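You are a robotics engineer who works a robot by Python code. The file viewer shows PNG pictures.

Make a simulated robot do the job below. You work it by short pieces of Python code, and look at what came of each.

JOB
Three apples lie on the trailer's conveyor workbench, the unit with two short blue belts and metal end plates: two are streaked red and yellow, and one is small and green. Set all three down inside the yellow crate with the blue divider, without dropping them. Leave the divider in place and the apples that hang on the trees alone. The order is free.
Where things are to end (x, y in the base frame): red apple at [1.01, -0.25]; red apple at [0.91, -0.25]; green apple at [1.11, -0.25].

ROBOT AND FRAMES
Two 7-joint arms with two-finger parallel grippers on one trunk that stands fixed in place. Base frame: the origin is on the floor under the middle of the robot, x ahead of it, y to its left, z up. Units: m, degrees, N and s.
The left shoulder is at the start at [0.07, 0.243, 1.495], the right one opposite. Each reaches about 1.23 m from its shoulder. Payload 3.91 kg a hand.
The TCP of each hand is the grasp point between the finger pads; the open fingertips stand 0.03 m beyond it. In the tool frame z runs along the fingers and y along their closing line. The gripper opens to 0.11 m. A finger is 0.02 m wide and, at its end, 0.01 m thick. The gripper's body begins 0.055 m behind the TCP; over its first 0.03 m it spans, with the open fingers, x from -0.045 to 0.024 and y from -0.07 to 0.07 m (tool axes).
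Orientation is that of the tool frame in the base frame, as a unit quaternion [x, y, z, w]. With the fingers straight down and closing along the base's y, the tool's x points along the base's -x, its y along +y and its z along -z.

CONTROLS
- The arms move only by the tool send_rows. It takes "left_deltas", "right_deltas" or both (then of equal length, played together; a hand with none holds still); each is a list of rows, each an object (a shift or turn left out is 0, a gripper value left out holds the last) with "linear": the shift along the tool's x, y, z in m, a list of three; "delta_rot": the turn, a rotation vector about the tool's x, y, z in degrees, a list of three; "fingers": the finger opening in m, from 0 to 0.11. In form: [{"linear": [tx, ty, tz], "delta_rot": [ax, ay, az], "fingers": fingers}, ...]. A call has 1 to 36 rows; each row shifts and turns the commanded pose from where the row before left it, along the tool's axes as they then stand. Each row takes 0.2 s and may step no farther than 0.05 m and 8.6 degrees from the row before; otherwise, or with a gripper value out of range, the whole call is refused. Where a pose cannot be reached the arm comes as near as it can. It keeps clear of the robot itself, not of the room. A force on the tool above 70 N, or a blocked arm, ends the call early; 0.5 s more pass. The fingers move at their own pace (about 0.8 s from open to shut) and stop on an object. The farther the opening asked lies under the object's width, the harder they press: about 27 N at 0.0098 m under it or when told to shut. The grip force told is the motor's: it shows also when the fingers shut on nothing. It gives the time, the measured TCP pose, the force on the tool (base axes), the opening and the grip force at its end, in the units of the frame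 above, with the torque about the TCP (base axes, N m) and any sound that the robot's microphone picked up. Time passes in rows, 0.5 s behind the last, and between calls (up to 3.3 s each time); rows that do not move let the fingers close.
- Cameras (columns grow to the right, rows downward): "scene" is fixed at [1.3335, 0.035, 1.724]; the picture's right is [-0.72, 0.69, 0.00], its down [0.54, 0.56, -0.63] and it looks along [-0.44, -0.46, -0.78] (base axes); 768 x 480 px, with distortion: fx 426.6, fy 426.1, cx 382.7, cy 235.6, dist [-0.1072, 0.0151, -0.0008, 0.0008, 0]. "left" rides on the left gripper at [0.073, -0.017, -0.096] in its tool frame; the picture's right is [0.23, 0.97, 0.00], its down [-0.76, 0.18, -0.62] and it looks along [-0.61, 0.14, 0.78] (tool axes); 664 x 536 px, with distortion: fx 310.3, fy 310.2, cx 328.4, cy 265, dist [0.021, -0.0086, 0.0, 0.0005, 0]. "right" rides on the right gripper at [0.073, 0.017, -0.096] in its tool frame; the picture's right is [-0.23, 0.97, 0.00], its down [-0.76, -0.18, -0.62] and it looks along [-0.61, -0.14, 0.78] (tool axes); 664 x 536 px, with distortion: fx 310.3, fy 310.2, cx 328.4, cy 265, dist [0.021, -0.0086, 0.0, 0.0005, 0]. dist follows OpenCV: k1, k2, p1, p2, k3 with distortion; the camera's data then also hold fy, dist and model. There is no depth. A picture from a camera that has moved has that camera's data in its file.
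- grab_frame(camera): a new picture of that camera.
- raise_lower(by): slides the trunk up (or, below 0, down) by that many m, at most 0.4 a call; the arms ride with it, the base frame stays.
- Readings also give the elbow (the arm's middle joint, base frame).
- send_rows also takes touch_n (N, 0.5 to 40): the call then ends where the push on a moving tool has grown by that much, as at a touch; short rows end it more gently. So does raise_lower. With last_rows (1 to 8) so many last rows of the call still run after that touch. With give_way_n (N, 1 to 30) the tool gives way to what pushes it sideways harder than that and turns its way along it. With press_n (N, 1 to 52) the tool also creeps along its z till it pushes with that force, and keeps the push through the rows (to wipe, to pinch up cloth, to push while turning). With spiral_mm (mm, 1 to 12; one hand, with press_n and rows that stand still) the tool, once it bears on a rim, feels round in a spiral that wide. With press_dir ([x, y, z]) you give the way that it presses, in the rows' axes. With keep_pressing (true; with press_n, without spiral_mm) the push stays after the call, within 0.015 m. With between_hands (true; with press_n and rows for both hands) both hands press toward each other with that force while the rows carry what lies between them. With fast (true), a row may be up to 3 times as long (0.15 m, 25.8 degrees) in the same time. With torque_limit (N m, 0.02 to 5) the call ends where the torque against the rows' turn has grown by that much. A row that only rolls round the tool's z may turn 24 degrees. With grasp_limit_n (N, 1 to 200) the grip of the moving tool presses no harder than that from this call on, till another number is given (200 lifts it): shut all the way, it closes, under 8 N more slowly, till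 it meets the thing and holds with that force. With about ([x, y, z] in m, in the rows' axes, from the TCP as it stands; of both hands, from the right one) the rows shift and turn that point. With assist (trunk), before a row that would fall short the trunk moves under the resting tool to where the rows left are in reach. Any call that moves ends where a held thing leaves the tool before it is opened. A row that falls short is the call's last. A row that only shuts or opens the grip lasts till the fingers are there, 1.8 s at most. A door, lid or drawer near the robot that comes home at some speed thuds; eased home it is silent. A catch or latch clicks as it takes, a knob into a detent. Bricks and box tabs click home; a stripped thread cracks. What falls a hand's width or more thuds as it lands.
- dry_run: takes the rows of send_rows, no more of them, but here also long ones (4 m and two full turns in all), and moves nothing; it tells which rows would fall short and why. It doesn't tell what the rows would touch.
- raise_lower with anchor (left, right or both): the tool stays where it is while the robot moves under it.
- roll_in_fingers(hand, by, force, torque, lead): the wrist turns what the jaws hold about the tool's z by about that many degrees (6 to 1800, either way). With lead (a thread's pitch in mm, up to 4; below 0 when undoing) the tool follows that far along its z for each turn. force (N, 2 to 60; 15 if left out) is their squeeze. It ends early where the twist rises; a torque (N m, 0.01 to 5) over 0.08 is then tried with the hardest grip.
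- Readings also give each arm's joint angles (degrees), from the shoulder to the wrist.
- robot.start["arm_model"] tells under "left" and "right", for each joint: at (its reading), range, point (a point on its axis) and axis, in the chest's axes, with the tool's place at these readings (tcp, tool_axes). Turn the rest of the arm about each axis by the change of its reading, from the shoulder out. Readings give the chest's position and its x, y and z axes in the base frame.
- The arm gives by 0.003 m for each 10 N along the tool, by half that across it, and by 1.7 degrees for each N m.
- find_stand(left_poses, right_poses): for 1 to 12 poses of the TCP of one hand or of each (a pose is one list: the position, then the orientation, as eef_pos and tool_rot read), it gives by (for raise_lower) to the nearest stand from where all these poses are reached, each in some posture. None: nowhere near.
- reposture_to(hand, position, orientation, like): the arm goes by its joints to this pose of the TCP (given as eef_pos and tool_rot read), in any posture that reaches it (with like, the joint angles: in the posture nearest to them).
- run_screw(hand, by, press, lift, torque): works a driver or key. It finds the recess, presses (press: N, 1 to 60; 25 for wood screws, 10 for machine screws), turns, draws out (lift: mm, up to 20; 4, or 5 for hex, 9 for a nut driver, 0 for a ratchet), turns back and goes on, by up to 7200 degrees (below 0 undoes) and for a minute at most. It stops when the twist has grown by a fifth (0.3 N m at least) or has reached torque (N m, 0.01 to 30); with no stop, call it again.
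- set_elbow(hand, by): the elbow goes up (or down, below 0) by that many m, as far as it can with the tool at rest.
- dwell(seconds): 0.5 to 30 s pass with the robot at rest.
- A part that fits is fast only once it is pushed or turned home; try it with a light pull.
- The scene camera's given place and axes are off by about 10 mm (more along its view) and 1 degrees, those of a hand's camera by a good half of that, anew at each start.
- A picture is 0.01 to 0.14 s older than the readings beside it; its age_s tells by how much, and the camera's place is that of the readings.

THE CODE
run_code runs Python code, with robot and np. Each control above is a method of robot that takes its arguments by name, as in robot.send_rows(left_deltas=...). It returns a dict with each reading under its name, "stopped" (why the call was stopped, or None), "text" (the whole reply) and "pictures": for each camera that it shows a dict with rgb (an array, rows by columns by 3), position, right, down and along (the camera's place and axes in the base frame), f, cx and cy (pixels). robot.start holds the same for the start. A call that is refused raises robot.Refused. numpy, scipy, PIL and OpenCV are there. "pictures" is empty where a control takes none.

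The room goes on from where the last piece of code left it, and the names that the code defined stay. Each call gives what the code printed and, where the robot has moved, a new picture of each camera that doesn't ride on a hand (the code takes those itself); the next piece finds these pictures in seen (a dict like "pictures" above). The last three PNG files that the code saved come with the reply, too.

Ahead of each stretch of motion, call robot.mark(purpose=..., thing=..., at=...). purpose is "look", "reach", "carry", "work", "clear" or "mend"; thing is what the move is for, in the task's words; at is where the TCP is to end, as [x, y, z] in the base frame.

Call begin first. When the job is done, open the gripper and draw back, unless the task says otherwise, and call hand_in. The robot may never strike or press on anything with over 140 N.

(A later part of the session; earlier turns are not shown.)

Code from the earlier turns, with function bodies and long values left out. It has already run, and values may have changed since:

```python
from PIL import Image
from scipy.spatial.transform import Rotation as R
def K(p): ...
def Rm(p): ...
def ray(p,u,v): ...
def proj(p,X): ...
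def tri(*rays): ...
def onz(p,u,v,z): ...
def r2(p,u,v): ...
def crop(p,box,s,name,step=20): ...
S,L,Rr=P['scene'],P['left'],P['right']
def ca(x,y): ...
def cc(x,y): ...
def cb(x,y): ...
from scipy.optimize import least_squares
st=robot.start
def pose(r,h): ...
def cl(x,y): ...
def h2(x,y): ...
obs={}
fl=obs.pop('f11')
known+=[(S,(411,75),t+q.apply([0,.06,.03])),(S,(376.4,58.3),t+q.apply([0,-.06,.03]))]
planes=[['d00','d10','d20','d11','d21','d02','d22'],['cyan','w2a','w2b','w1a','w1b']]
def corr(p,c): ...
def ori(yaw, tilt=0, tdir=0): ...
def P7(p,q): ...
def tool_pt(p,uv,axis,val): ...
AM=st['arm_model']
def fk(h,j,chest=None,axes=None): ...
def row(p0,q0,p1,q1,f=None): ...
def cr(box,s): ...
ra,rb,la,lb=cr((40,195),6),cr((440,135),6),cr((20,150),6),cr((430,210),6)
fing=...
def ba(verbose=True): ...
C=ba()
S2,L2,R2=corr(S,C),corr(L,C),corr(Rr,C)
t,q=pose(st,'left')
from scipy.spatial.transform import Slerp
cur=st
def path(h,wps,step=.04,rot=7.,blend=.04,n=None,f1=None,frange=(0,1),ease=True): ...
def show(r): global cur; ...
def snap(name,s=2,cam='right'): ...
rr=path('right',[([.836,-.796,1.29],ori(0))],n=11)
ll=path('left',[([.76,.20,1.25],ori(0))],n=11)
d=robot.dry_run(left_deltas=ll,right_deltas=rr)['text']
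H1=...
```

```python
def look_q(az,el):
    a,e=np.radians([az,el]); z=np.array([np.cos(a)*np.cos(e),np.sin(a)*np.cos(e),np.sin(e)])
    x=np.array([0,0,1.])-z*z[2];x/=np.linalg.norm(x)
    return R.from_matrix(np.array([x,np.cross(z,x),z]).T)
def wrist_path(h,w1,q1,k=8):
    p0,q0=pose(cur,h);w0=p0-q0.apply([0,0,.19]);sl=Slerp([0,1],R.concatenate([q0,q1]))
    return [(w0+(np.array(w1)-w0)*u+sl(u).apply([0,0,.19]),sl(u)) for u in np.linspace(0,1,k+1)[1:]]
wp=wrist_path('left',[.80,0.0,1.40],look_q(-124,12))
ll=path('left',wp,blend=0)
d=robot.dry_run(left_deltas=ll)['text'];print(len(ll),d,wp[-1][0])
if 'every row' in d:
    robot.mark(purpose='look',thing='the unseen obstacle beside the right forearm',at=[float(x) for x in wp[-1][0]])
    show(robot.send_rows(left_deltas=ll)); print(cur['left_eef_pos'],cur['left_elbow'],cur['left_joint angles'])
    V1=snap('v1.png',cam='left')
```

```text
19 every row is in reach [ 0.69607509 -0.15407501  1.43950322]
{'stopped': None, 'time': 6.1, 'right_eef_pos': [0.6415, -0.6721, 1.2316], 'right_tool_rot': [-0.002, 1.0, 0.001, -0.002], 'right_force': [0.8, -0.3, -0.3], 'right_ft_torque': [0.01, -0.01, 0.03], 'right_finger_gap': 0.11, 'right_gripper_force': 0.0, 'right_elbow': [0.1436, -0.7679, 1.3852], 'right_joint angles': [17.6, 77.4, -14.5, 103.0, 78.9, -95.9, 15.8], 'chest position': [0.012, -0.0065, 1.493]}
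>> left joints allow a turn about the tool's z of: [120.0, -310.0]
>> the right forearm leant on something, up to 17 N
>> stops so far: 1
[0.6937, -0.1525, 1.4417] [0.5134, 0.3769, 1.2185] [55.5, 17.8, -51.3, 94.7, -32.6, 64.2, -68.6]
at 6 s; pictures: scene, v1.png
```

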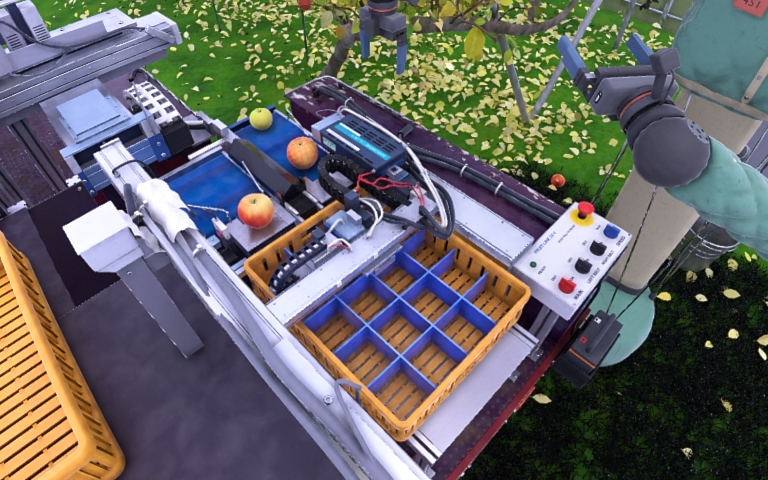

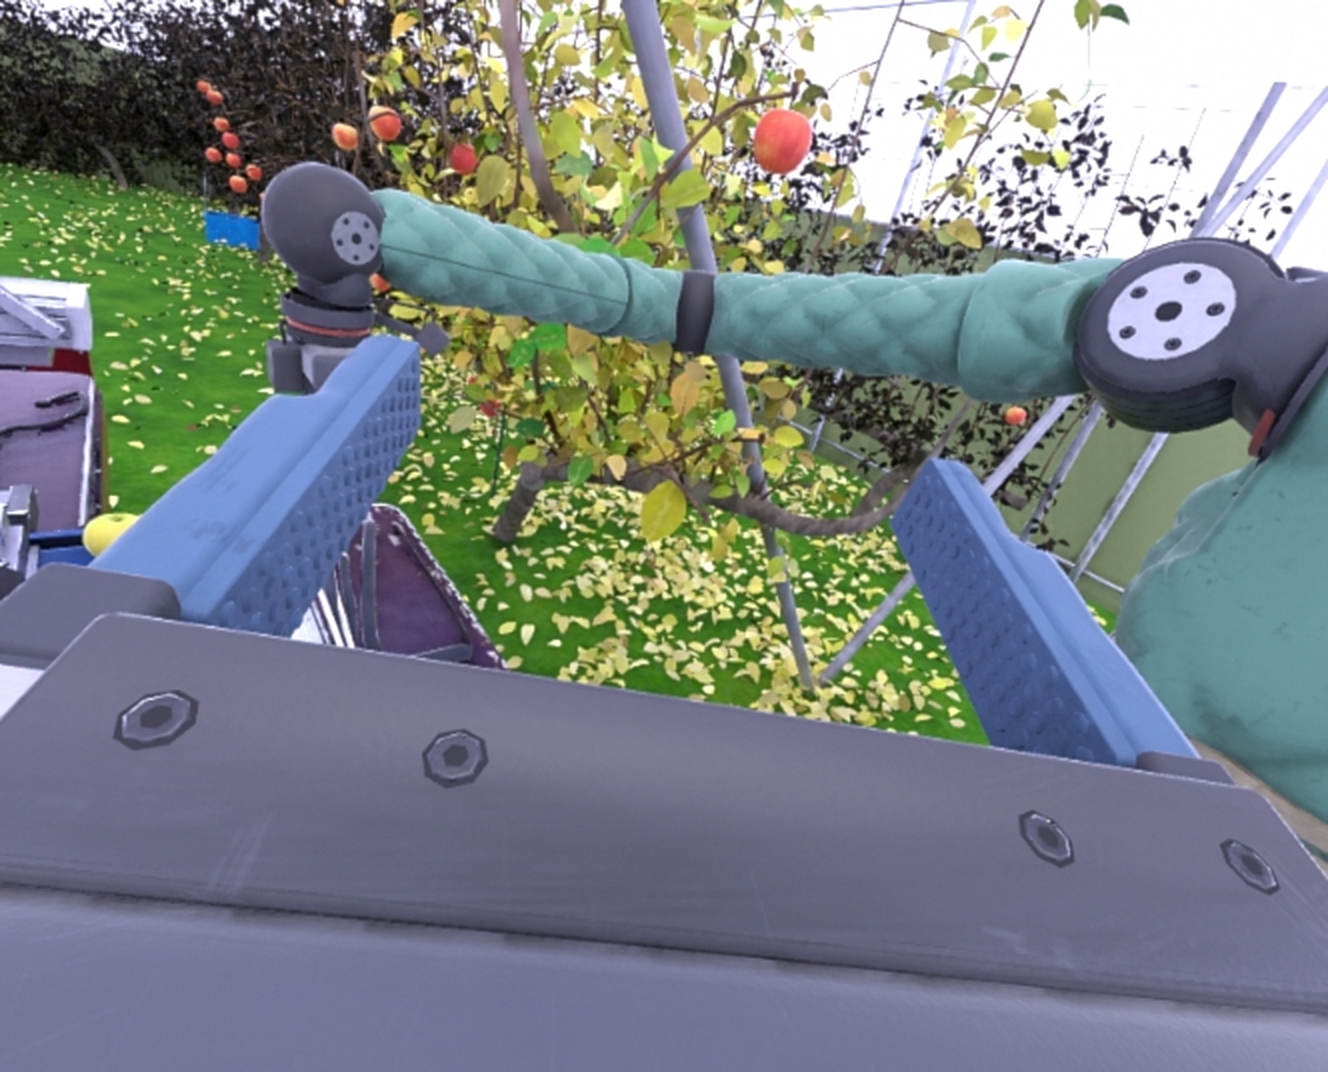

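```python
print(cur['text'])
r=robot.grab_frame(camera='scene');print(r['text']);Sb=r['pictures']['scene']
V1c=corr(V1,C)
print('ground apple',onz(S2,557,181,.04))
print('big leaf',tri(ray(S2,474,43),r2(V1c,663,510)))
print('pole foot',tri(ray(S2,529,122),r2(V1c,815,688)))
print('fork',tri(ray(S2,348,30),r2(V1c,532,472)))
print('pole at branch',tri(ray(S2,498,30),r2(V1c,765,515)))
print('red',tri(ray(S2,304,4),r2(V1c,490,408)))
print(proj(V1c,[cur['right_elbow'],[.6415,-.672,1.42]])*2)
crop(V1,(220,0,440,290),4,'a.png');crop(Sb,(500,130,620,230),8,'b.png');crop(V1,(240,90,380,210),9,'c.png')
```

```text
time: 6.1
left_eef_pos: [0.6937, -0.1525, 1.4417]
left_tool_rot: [0.292, -0.559, 0.364, 0.685]
left_force: [0.7, 0.1, -0.7]
left_ft_torque: [-0.01, 0.02, 0.0]
left_finger_gap: 0.1102
left_gripper_force: 0.0
left_joint angles: [55.5, 17.8, -51.3, 94.7, -32.6, 64.2, -68.6]
left_elbow: [0.5134, 0.3769, 1.2185]
right_eef_pos: [0.6415, -0.6721, 1.2316]
right_tool_rot: [-0.002, 1.0, 0.001, -0.002]
right_force: [0.8, -0.3, -0.3]
right_ft_torque: [0.01, -0.01, 0.03]
right_finger_gap: 0.11
right_gripper_force: 0.0
right_joint angles: [17.6, 77.4, -14.5, 103.0, 78.9, -95.9, 15.8]
right_elbow: [0.1436, -0.7679, 1.3852]
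left joints allow a turn about the tool's z of: [120.0, -310.0]
the right forearm leant on something, up to 17 N
trunk travel left (down, up): [-0.94, 0.0]
chest position: [0.012, -0.0065, 1.493]
chest axes: [[1.0, 0.0001, -0.0084], [0.0, 1.0, 0.0039], [0.0084, -0.0039, 1.0]]
stops so far: 1
taken
ground apple [-0.6877 -0.5548  0.04  ]
big leaf (array([ 0.1662, -0.7256,  1.091 ]), [0.0041, 0.0041])
pole foot (array([-1.2993, -1.0988, -0.1055]), [0.0075, 0.0075])
fork (array([-0.2348, -1.8474,  0.6409]), [0.0167, 0.0167])
pole at branch (array([-0.462 , -1.0121,  0.8622]), [0.0073, 0.0073])
red (array([-0.2663, -2.3036,  0.6851]), [0.003, 0.003])
[[703.75083995 313.80414604]
 [331.84539565 232.87019763]]
at 6 s; pictures: a.png, b.png, c.png
```

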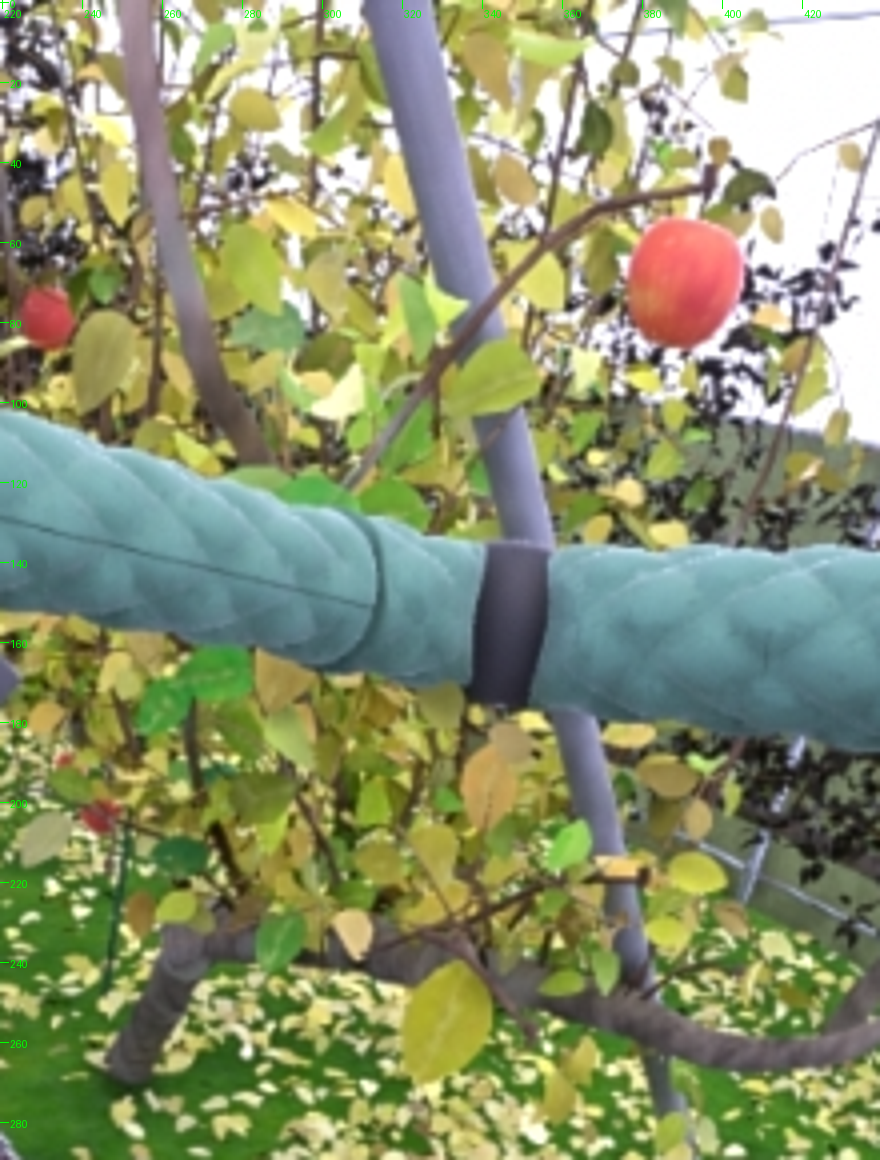

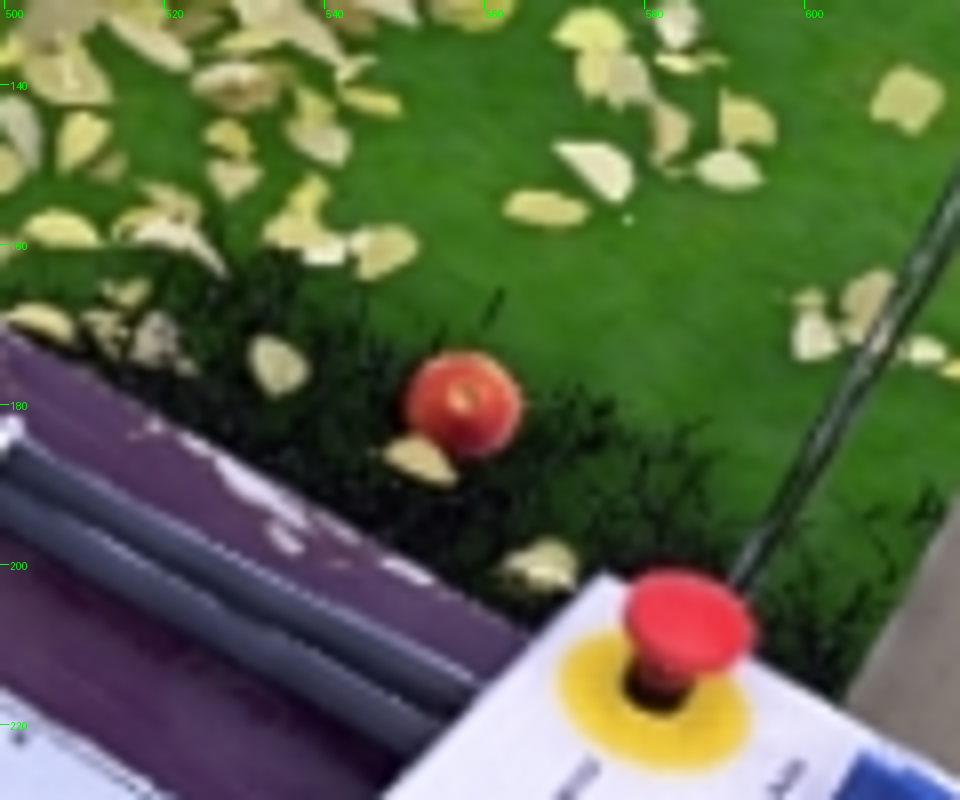

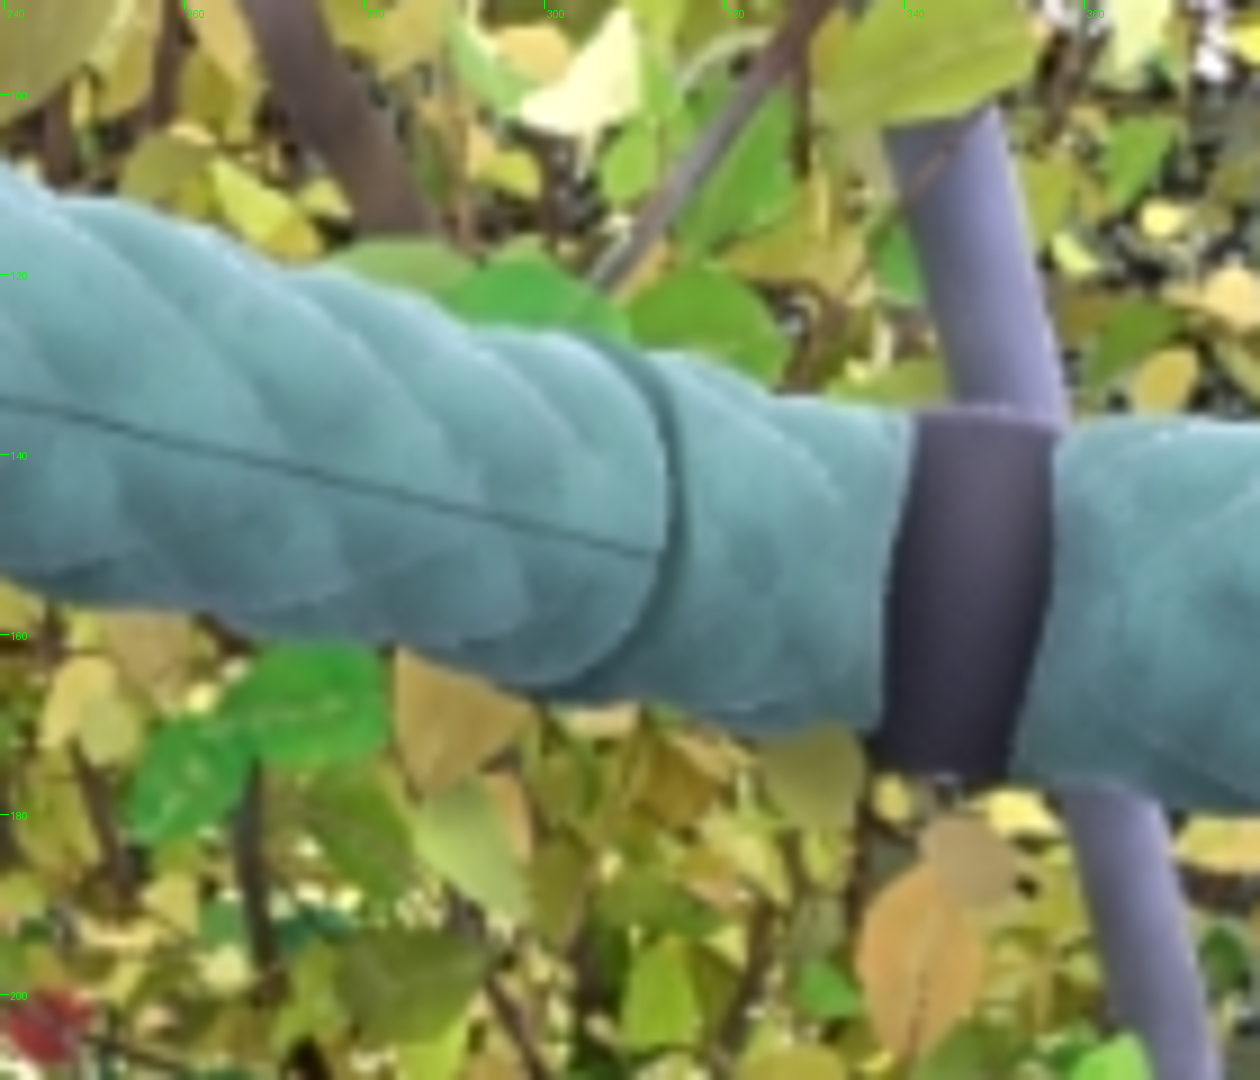

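```python
jc=list(cur['right_joint angles'])
robot.mark(purpose='mend',thing='right forearm, off the obstacle by the tree',at=[float(x) for x in cur['right_eef_pos']])
show(robot.set_elbow(hand='right',by=0.04))
V2=snap('v2.png',cam='left')
for k,(a,b) in {'pale':((326,18),(231,209)),'orange':((340,32),(255,228)),'yg':((357,27),(264,226)),'dg':((368,13),(265,214)),'beige':((439,24),(308,233)),'green':((432,14),(290,235)),'twig end':((496,40),(353,259)),'junction':((460,20),(335,236))}.items():
    print(k,tri(ray(S2,*a),ray(V1c,*b)))
print(fk('right',st['right_joint angles'])[0][3:6].round(3));print(fk('right',jc)[0][3:6].round(3))
```

```text
{'stopped': None, 'time': 7.1, 'right_eef_pos': [0.6407, -0.6717, 1.2319], 'right_tool_rot': [-0.002, 1.0, 0.001, -0.002], 'right_force': [0.3, -0.8, -0.2], 'right_ft_torque': [0.0, 0.03, 0.0], 'right_finger_gap': 0.11, 'right_gripper_force': 0.1, 'right_elbow': [0.1423, -0.778, 1.4219], 'right_joint angles': [25.4, 81.3, -25.8, 103.1, 82.2, -91.5, 16.6], 'chest position': [0.012, -0.0067, 1.4934]}
>> the right forearm leant on something, up to 15 N
>> stops so far: 1
pale (array([ 0.1753, -1.5018,  0.9479]), [0.0013, 0.0013])
orange (array([-0.0882, -1.7387,  0.7306]), [0.0035, 0.0035])
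yg (array([-0.041 , -1.5445,  0.8298]), [0.0031, 0.0031])
dg (array([ 0.0812, -1.3296,  0.9899]), [0.0008, 0.0008])
beige (array([ 0.1401, -0.8984,  1.0896]), [0.0007, 0.0007])
green (array([ 0.2551, -0.8366,  1.1451]), [0.0261, 0.0261])
twig end (array([ 0.124 , -0.6707,  1.1039]), [0.001, 0.001])
junction (array([-0.0023, -0.9121,  1.062 ]), [0.0025, 0.0025])
[[ 0.12  -0.778  1.423]
 [ 0.283 -0.761  1.42 ]
 [ 0.604 -0.652  1.423]]
[[ 0.142 -0.769  1.386]
 [ 0.305 -0.76   1.396]
 [ 0.63  -0.668  1.432]]
at 7 s; pictures: scene, v2.png
```

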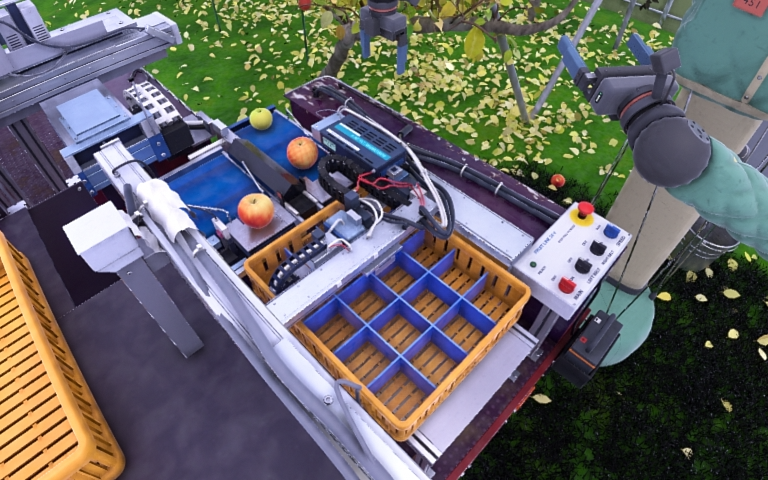

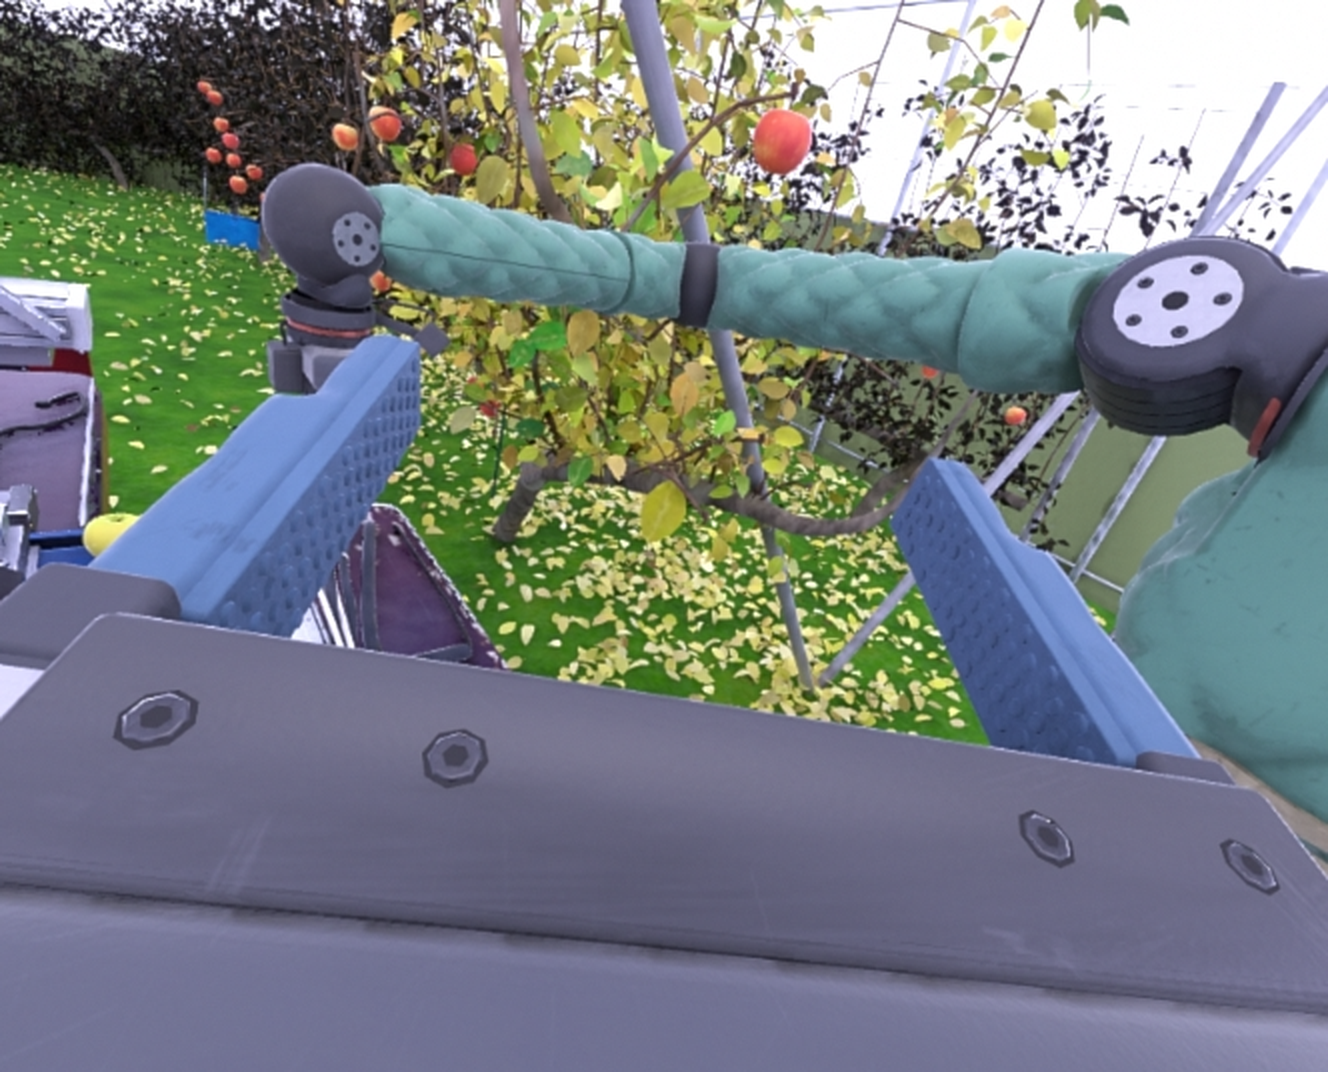

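```python
wp=wrist_path('left',[.78,0.17,1.58],look_q(-112,4),k=2)
ll=path('left',wp,blend=0)
d=robot.dry_run(left_deltas=ll)['text'];print(len(ll),d,wp[-1][0])
if 'every row' in d:
    robot.mark(purpose='clear',thing='left hand, out of the way of the crate',at=[float(x) for x in wp[-1][0]])
    show(robot.send_rows(left_deltas=ll)); print(cur['left_eef_pos'],cur['left_elbow'],cur['left_joint angles'])
    V3=snap('v3.png',cam='left')
    crop(V2,(220,20,440,290),4,'a.png');crop(V3,(230,20,450,290),4,'b.png')
```

```text
8 every row is in reach [ 0.70899813 -0.0057358   1.59325373]
{'stopped': None, 'time': 9.1, 'right_eef_pos': [0.6422, -0.6739, 1.23], 'right_tool_rot': [-0.002, 1.0, 0.002, -0.002], 'right_force': [-0.5, 0.3, 0.3], 'right_ft_torque': [0.02, 0.01, -0.01], 'right_finger_gap': 0.11, 'right_gripper_force': 0.0, 'right_elbow': [0.1423, -0.778, 1.4219], 'right_joint angles': [25.2, 81.3, -25.7, 102.7, 82.2, -91.3, 16.3], 'chest position': [0.0126, -0.0043, 1.4942]}
>> left joints allow a turn about the tool's z of: [140.0, -290.0]
>> stops so far: 1
[0.7082, -0.0061, 1.5921] [0.5072, 0.5175, 1.3271] [65.6, 33.1, -46.0, 103.3, -33.2, 58.0, -54.1]
at 9 s; pictures: scene, v3.png, a.png, b.png
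```

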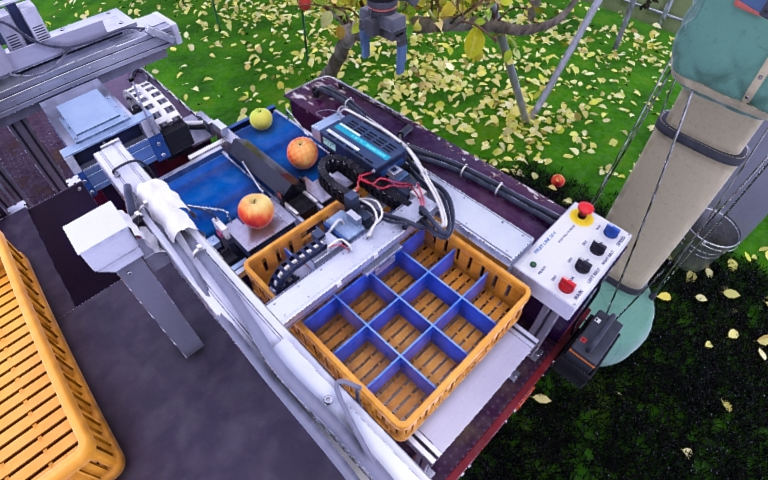

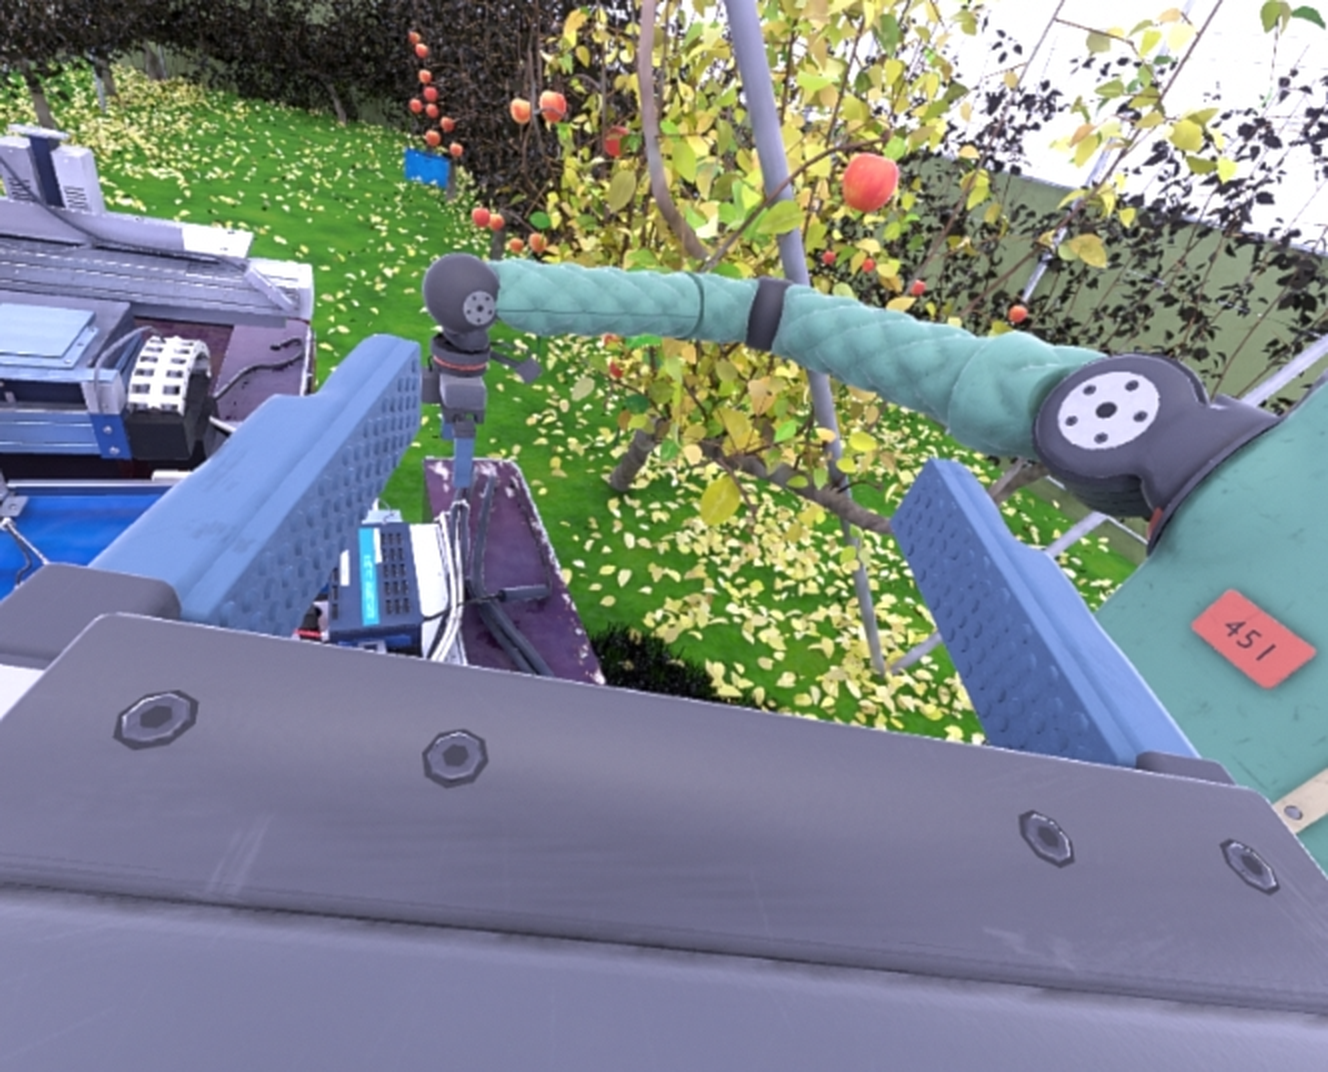

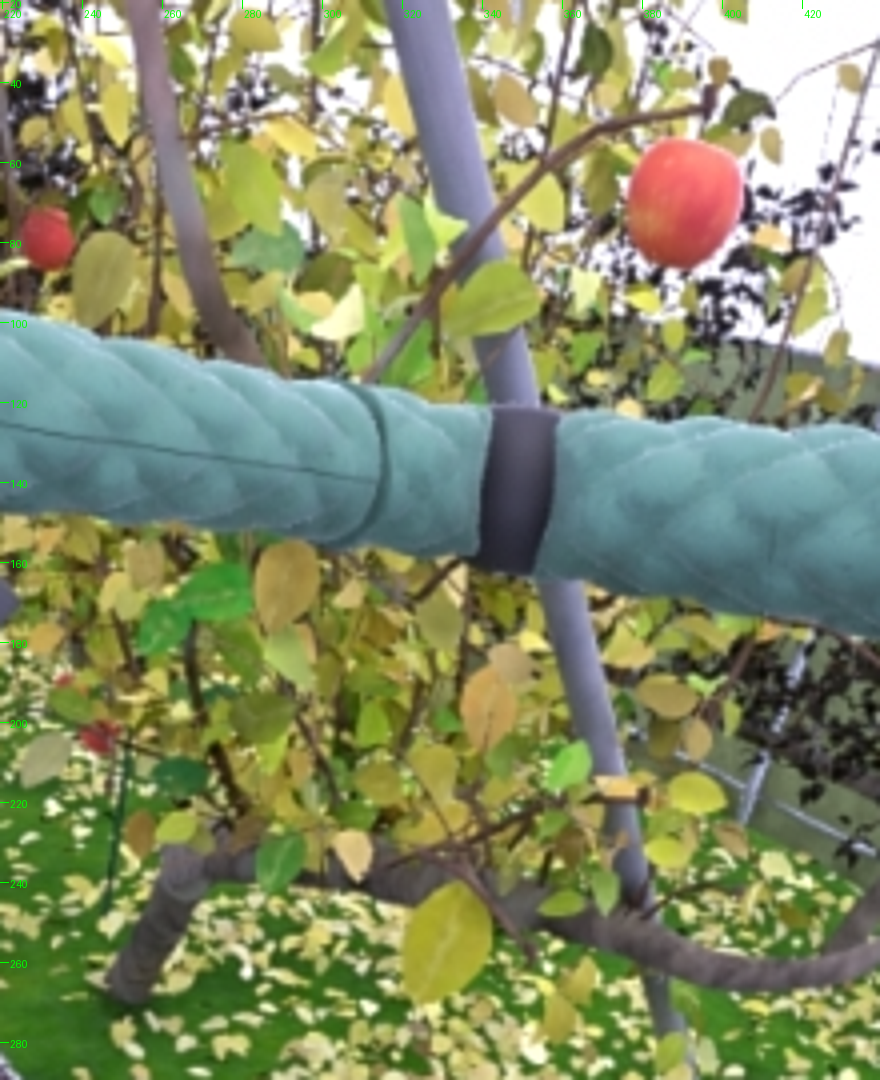

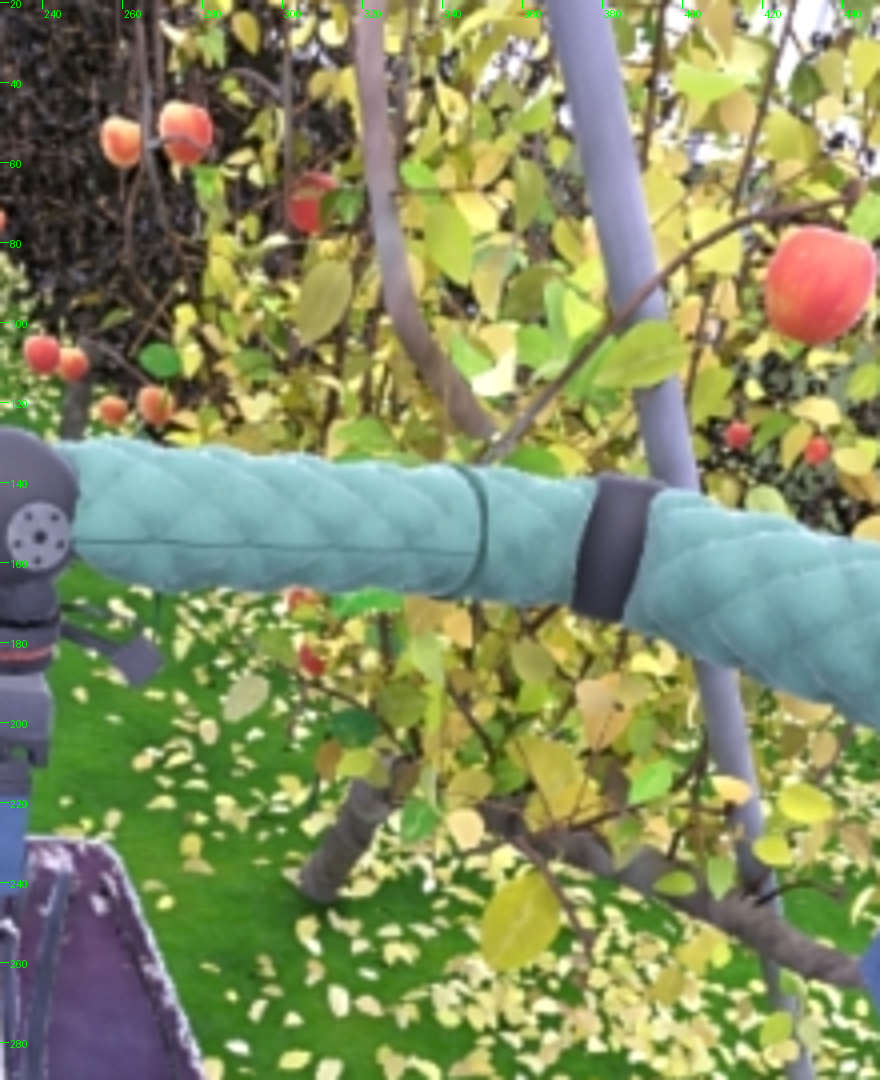

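```python
V2c,V3c=corr(V2,C),corr(V3,C)
va,vb=cr((220,20),4),cr((230,20),4)
for k,(a,b) in {'apple':((685,203),(819,285)),'twig tip':((708,100),(853,192)),'leaf':((495,298),(642,355)),'olive leaf':((105,280),(325,300)),'orange':((488,708),(604,710)),'g':((568,766),(651,781)),'y':((697,792),(806,802)),'y2':((668,851),(772,850)),'big':((446,940),(520,920)),'beige':((353,853),(465,829)),'green':((280,860),(418,820)),'twig end':((533,958),(590,950)),'twig2 end':((640,797),(750,805)),'ol2':((437,615),(533,660)),'lg':((289,655),(427,658)),'gg':((215,592),(375,592)),'y3':((250,185),(448,240)),'sm':((562,902),(675,882)),'white':((340,318),(495,375))}.items():
    print(k,tri(ray(V2c,*va(*a)),ray(V3c,*vb(*b))))
def line3(pa,a1,a2,pb,b1,b2):
    o,d1=ray(pb,*b1);_,d2=ray(pb,*b2);n=np.cross(d1,d2);out=[]
    for a in (a1,a2):
        oa,da=ray(pa,*a);out.append((oa+da*(n@(o-oa))/(n@da)).round(3))
    return out
print('pole',line3(V2c,va(415,0),va(590,720),V3c,vb(580,0),vb(730,760)))
```

```text
apple (array([-0.0067, -0.8601,  1.6288]), [0.0001, 0.0001])
twig tip (array([-0.0132, -0.871 ,  1.6941]), [0.0005, 0.0005])
leaf (array([ 0.0626, -0.97  ,  1.5401]), [0.0003, 0.0003])
olive leaf (array([ 0.2162, -1.3627,  1.4806]), [0.0002, 0.0002])
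orange (array([-0.0129, -0.9438,  1.2142]), [0.0013, 0.0013])
g (array([ 0.0349, -0.7771,  1.2203]), [0.0005, 0.0005])
y (array([-0.2791, -0.8825,  1.1491]), [0.0003, 0.0003])
y2 (array([-0.274 , -0.8915,  1.0784]), [0.0012, 0.0012])
big (array([ 0.1429, -0.7523,  1.0813]), [0.0008, 0.0008])
beige (array([ 0.1226, -0.9233,  1.0801]), [0.0005, 0.0005])
green (array([ 0.0742, -1.1072,  0.9859]), [0.0006, 0.0006])
twig end (array([ 0.1063, -0.6871,  1.0939]), [0.0008, 0.0008])
twig2 end (array([-0.2169, -0.9009,  1.1351]), [0.0025, 0.0025])
ol2 (array([ 0.2121, -0.7656,  1.3333]), [0.0023, 0.0023])
lg (array([ 0.19  , -0.9784,  1.2414]), [0.0004, 0.0004])
gg (array([ 0.2116, -1.0813,  1.2651]), [0.0005, 0.0005])
y3 (array([ 0.1825, -1.1668,  1.5765]), [0.0017, 0.0017])
sm (array([-0.2597, -1.0051,  0.9615]), [0.0005, 0.0005])
white (array([ 0.1918, -0.9867,  1.4983]), [0.0004, 0.0004])
pole [array([ 0.135, -1.047,  1.714]), array([-0.261, -1.044,  1.171])]
at 9 s; pictures: none, as the robot has not moved
```

```python
H1c=corr(H1,C); sc=cr((290,90),7)
print('wire end',tri(ray(S2,*sc(458,705)),r2(H1c,993,588)))
print('wire knot',tri(ray(S2,*sc(488,612)),r2(H1c,955,548)))
print('chain',tri(ray(S2,*sc(250,470)),r2(H1c,757,570)))
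print('rod2',tri(ray(S2,*ca(257,492)),r2(H1c,499,656)))
for z in (1.0,1.02,1.04): print('chain xmax',onz(S2,*sc(300,680),z),onz(H1c,430,312,z))
LEAF=np.array([[.212,-.766,1.333],[.143,-.752,1.081],[.106,-.687,1.094],[.035,-.777,1.22],[.19,-.978,1.24],[-.007,-.86,1.629]])
Alean=np.array(st['chest axes'])
def FK(j,dz=0):
    p,q=fk('right',j); return p@Alean+[0,0,dz], R.from_matrix(Alean.T)*q
print(FK(cur['right_joint angles'])[0][[3,7]].round(4))
def swivel(p):
    u=p[5]-p[1];u/=np.linalg.norm(u);e=p[3]-p[1];e-=u*(e@u);o=np.cross(u,[0,0,1]);o/=np.linalg.norm(o);up=np.cross(o,u)
    return np.degrees(np.arctan2(e@up,e@o))
def IK(p,q,sw,dz=0,j0=None):
    lo,hi=np.array(AM['right']['range']).T;lo=lo.copy();lo[3]=9
    def f(j):
        pp,qq=FK(j,dz);return np.r_[(pp[7]-p)*100,(qq*q.inv()).as_rotvec()*30,(swivel(pp)-sw)*.05]
    s=least_squares(f,np.array(cur['right_joint angles'] if j0 is None else j0),bounds=(lo,hi));return s.x,s.cost
def armpts(j,dz=0):
    p,_=FK(j,dz);a=(p[2]-p[1])/np.linalg.norm(p[2]-p[1]);U=p[1]+a*((p[3]-p[1])@a);b=(p[4]-p[5])/np.linalg.norm(p[4]-p[5]);F=p[5]+b*((p[3]-p[5])@b)
    return np.vstack([np.linspace(p[1],U,30),np.linspace(U,F,5),np.linspace(F,p[5],30)]),p
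def clear(j,dz=0):
    a,p=armpts(j,dz);m=a[a[:,0]>.58]
    return np.linalg.norm(a[:,None]-LEAF,axis=2).min().round(3),m[:,2].min().round(3),p[3].round(3)
print('at contact',clear(jc),'now',clear(cur['right_joint angles']))
for dz in (0,-.15,-.2):
    for nm,p,q in [('B',[.836,-.796,.99],ori(0)),('Bup',[.836,-.796,1.15],ori(0)),('c1',[.905,-.25,.9],ori(-45)),('G',[.81,-1.04,.97],ori(-47,28,-47)),('A',[1.045,-.69,.99],ori(-25,22,-25)),('c3',[1.102,-.25,.89],ori(-45,10,0))]:
        o=[]
        for sw in (0,-40,-75):
            j,c=IK(np.array(p),q,sw,dz);o.append((clear(j,dz)[:2]))
        print(dz,nm,round(c,2),j[3].round(0),np.array(o).tolist())
```

```text
wire end (array([ 0.8873, -0.5112,  1.045 ]), [0.0009, 0.0009])
wire knot (array([ 0.8493, -0.537 ,  1.0447]), [0.0001, 0.0001])
chain (array([ 0.8522, -0.6554,  1.0365]), [0.004, 0.004])
rod2 (array([ 0.9752, -0.8905,  0.958 ]), [0.0, 0.0])
chain xmax [ 0.888  -0.5955  1.    ] [ 0.9563 -0.5819  1.    ]
chain xmax [ 0.9005 -0.5779  1.02  ] [ 0.933  -0.5865  1.02  ]
chain xmax [ 0.913  -0.5603  1.04  ] [ 0.9096 -0.5912  1.04  ]
[[ 0.1537 -0.7828  1.4172]
 [ 0.6422 -0.6772  1.2314]]
at contact (np.float64(0.055), np.float64(1.418), array([ 0.154, -0.776,  1.381])) now (np.float64(0.088), np.float64(1.42), array([ 0.154, -0.783,  1.417]))
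0 B 0.0 48.0 [[0.147, 1.18], [0.219, 1.18], [0.316, 1.153]]
0 Bup 0.0 59.0 [[0.135, 1.34], [0.169, 1.293], [0.309, 1.239]]
0 c1 0.0 65.0 [[0.355, 1.09], [0.376, 1.09], [0.435, 1.051]]
0 G 0.06 9.0 [[0.216, 1.138], [0.227, 1.138], [0.248, 1.138]]
0 A 0.0 17.0 [[0.362, 1.166], [0.372, 1.166], [0.401, 1.166]]
0 c3 3.11 9.0 [[0.51, 1.084], [0.511, 1.084], [0.518, 1.084]]
-0.15 B 0.0 58.0 [[0.127, 1.18], [0.203, 1.136], [0.294, 1.083]]
-0.15 Bup 0.58 62.0 [[0.095, 1.34], [0.214, 1.246], [0.248, 1.214]]
-0.15 c1 0.0 77.0 [[0.338, 1.09], [0.345, 1.025], [0.419, 0.963]]
-0.15 G 0.0 39.0 [[0.126, 1.138], [0.183, 1.133], [0.248, 1.108]]
-0.15 A 0.0 40.0 [[0.287, 1.166], [0.339, 1.143], [0.38, 1.095]]
-0.15 c3 0.0 31.0 [[0.463, 1.077], [0.458, 1.077], [0.473, 1.073]]
-0.2 B 0.0 60.0 [[0.138, 1.18], [0.199, 1.121], [0.295, 1.057]]
-0.2 Bup 1.02 62.0 [[0.097, 1.33], [0.22, 1.234], [0.231, 1.221]]
-0.2 c1 0.03 80.0 [[0.342, 1.09], [0.344, 1.002], [0.407, 0.936]]
-0.2 G 0.0 43.0 [[0.137, 1.138], [0.166, 1.12], [0.242, 1.09]]
-0.2 A 0.0 43.0 [[0.286, 1.166], [0.323, 1.117], [0.371, 1.06]]
-0.2 c3 0.0 37.0 [[0.439, 1.077], [0.436, 1.075], [0.455, 1.025]]
at 9 s; pictures: none, as the robot has not moved
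```

```python
A0=onz(S2,*ca(336,784),.967);print(A0)
qA=ori(-25,24,-25); preA=A0-.16*qA.apply([0,0,1]);print(preA)
j0=np.array(cur['right_joint angles'])
for sw in (0,15,30):
    j1,c=IK(preA,qA,sw);print(sw,j1.round(1),c)
    for u in (0,.1,.2,.3,.4,.6,.8,1):
        j=j0+(j1-j0)*u;print('  ',u,clear(j)[0],clear(j)[2],FK(j)[0][7].round(3))
```

```text
[ 1.0569 -0.6945  0.967 ]
[ 0.99791943 -0.66699691  1.11316727]
0 [ 73.   50.8 -82.3  56.7  69.6 -58.9  35.9] 5.61023364413061e-28
   0 0.088 [ 0.154 -0.783  1.417] [ 0.642 -0.677  1.231]
   0.1 0.067 [ 0.174 -0.776  1.395] [ 0.672 -0.684  1.2  ]
   0.2 0.049 [ 0.197 -0.768  1.377] [ 0.704 -0.687  1.17 ]
   0.3 0.029 [ 0.223 -0.758  1.362] [ 0.738 -0.687  1.143]
   0.4 0.023 [ 0.252 -0.746  1.351] [ 0.772 -0.684  1.12 ]
   0.6 0.076 [ 0.314 -0.718  1.344] [ 0.845 -0.675  1.088]
   0.8 0.149 [ 0.377 -0.684  1.355] [ 0.921 -0.667  1.083]
   1 0.224 [ 0.437 -0.647  1.386] [ 0.998 -0.667  1.113]
15 [  83.7   50.4 -104.    56.7   81.4  -51.7   38.2] 4.258764458767835e-26
   0 0.088 [ 0.154 -0.783  1.417] [ 0.642 -0.677  1.231]
   0.1 0.066 [ 0.175 -0.776  1.395] [ 0.671 -0.677  1.191]
   0.2 0.05 [ 0.201 -0.767  1.378] [ 0.703 -0.672  1.153]
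   0.3 0.032 [ 0.231 -0.756  1.365] [ 0.735 -0.664  1.12 ]
   0.4 0.035 [ 0.262 -0.744  1.358] [ 0.77  -0.655  1.092]
   0.6 0.097 [ 0.329 -0.715  1.362] [ 0.842 -0.64   1.057]
   0.8 0.177 [ 0.395 -0.682  1.389] [ 0.918 -0.642  1.06 ]
   1 0.258 [ 0.451 -0.645  1.44 ] [ 0.998 -0.667  1.113]
30 [  93.2   47.6 -124.5   56.7   94.2  -44.3   38.5] 4.006907610800745e-28
   0 0.088 [ 0.154 -0.783  1.417] [ 0.642 -0.677  1.231]
   0.1 0.064 [ 0.178 -0.775  1.393] [ 0.671 -0.666  1.18 ]
   0.2 0.046 [ 0.208 -0.765  1.375] [ 0.701 -0.651  1.134]
   0.3 0.033 [ 0.241 -0.753  1.364] [ 0.733 -0.632  1.093]
   0.4 0.048 [ 0.277 -0.739  1.359] [ 0.767 -0.615  1.06 ]
   0.6 0.127 [ 0.351 -0.706  1.373] [ 0.837 -0.595  1.021]
   0.8 0.217 [ 0.419 -0.669  1.418] [ 0.914 -0.61   1.031]
   1 0.306 [ 0.47 -0.63  1.49] [ 0.998 -0.667  1.113]
at 9 s; pictures: none, as the robot has not moved
```

```python
p_,q_=FK(j0);print(swivel(p_))
ja,c=IK(p_[7],q_,swivel(p_)+9);print(ja.round(1),clear(ja))
j1,c=IK(preA,qA,8,j0=ja);print(j1.round(1))
for u in (0,.1,.2,.3,.4,.5,.6,.8,1):
    j=ja+(j1-ja)*u;print('  ',u,clear(j)[0],clear(j)[2],FK(j)[0][7].round(3))
```

```text
-5.702951618466967
[ 74.8  85.8 -81.  102.7  87.5 -84.1  17. ] (np.float64(0.141), np.float64(1.421), array([ 0.158, -0.788,  1.477]))
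[ 78.8  50.9 -93.9  56.7  75.8 -55.1  37.3]
   0 0.141 [ 0.158 -0.788  1.477] [ 0.642 -0.677  1.231]
   0.1 0.137 [ 0.189 -0.782  1.468] [ 0.682 -0.681  1.215]
   0.2 0.132 [ 0.22  -0.774  1.46 ] [ 0.721 -0.684  1.199]
   0.3 0.124 [ 0.251 -0.765  1.452] [ 0.759 -0.686  1.183]
   0.4 0.123 [ 0.281 -0.753  1.445] [ 0.796 -0.687  1.169]
   0.5 0.129 [ 0.31  -0.74   1.438] [ 0.832 -0.686  1.155]
   0.6 0.144 [ 0.339 -0.725  1.432] [ 0.867 -0.685  1.143]
   0.8 0.187 [ 0.394 -0.689  1.422] [ 0.934 -0.678  1.124]
   1 0.239 [ 0.444 -0.647  1.415] [ 0.998 -0.667  1.113]
at 9 s; pictures: none, as the robot has not moved
```

```python
robot.mark(purpose='mend',thing='right elbow, clear of the tree',at=[float(x) for x in cur['right_eef_pos']])
show(robot.set_elbow(hand='right',by=0.06))
ja=np.array(cur['right_joint angles'])
m=min(clear(ja+(j1-ja)*u)[0] for u in np.linspace(0,1,21));print('clearance',m)
if m>.1 and not cur['stopped'] and 'leant' not in cur['text']:
    robot.mark(purpose='reach',thing='red apple on the end plate',at=[float(x) for x in preA])
    show(robot.reposture_to(hand='right',position=[float(x) for x in preA],orientation=[float(x) for x in qA.as_quat()],like=[float(x) for x in j1]))
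    H2=snap('h2.png');V4=snap('v4.png',cam='left')
```

```text
{'stopped': None, 'time': 11.3, 'right_eef_pos': [0.642, -0.672, 1.2313], 'right_tool_rot': [-0.002, 1.0, 0.002, -0.002], 'right_force': [-0.7, -0.5, 0.4], 'right_ft_torque': [0.05, -0.04, -0.03], 'right_finger_gap': 0.11, 'right_gripper_force': 0.1, 'right_elbow': [0.1433, -0.7803, 1.4712], 'right_joint angles': [60.2, 85.5, -65.4, 102.9, 86.6, -85.3, 17.0], 'chest position': [0.0129, -0.0039, 1.4947]}
>> stops so far: 1
clearance 0.097
at 11 s; pictures: scene
```

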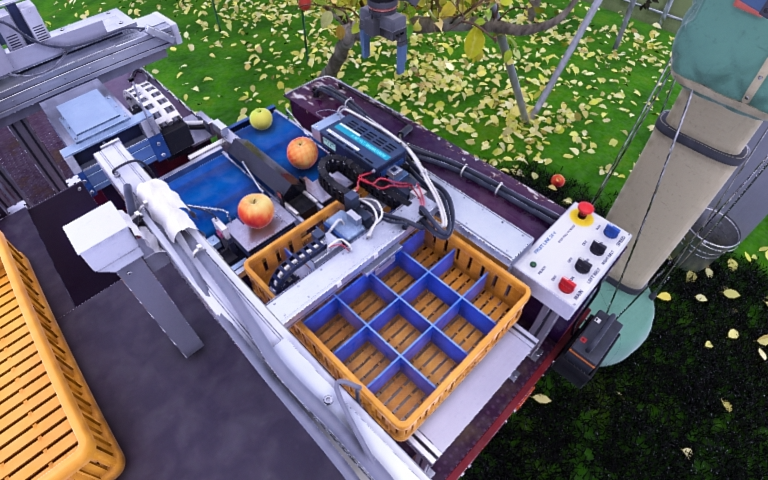

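```python
preA=A0-.175*qA.apply([0,0,1])
j1,c=IK(preA,qA,17,j0=ja)
us=np.linspace(0,1,21)
m=min(clear(ja+(j1-ja)*u)[0] for u in us);zm=min(FK(ja+(j1-ja)*u)[0][7][2] for u in us);print('clearance',m,zm,j1.round(1))
if m>.1 and zm>1.105:
    robot.mark(purpose='reach',thing='red apple on the end plate',at=[float(x) for x in preA])
    show(robot.reposture_to(hand='right',position=[float(x) for x in preA],orientation=[float(x) for x in qA.as_quat()],like=[float(x) for x in j1]))
    H2=snap('h2.png');V4=snap('v4.png',cam='left')
```

```text
clearance 0.105 1.1035365692898988 [  86.7   51.3 -107.7   59.    82.7  -51.5   39.5]
at 11 s; pictures: none, as the robot has not moved
```

```python
robot.mark(purpose='reach',thing='red apple on the end plate',at=[float(x) for x in preA])
show(robot.reposture_to(hand='right',position=[float(x) for x in preA],orientation=[float(x) for x in qA.as_quat()],like=[float(x) for x in j1]))
H2=snap('h2.png');V4=snap('v4.png',cam='left')
```

```text
{'stopped': None, 'time': 14.2, 'right_eef_pos': [0.9958, -0.6653, 1.1233], 'right_tool_rot': [0.212, 0.955, -0.042, 0.202], 'right_force': [-0.4, 0.0, -0.7], 'right_ft_torque': [-0.03, 0.0, 0.01], 'right_finger_gap': 0.11, 'right_gripper_force': 0.0, 'right_elbow': [0.4324, -0.6444, 1.4646], 'right_joint angles': [86.9, 51.4, -108.1, 58.5, 84.1, -51.1, 38.4], 'chest position': [0.0174, -0.0032, 1.4942]}
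>> stops so far: 1
at 14 s; pictures: scene, h2.png, v4.png
```

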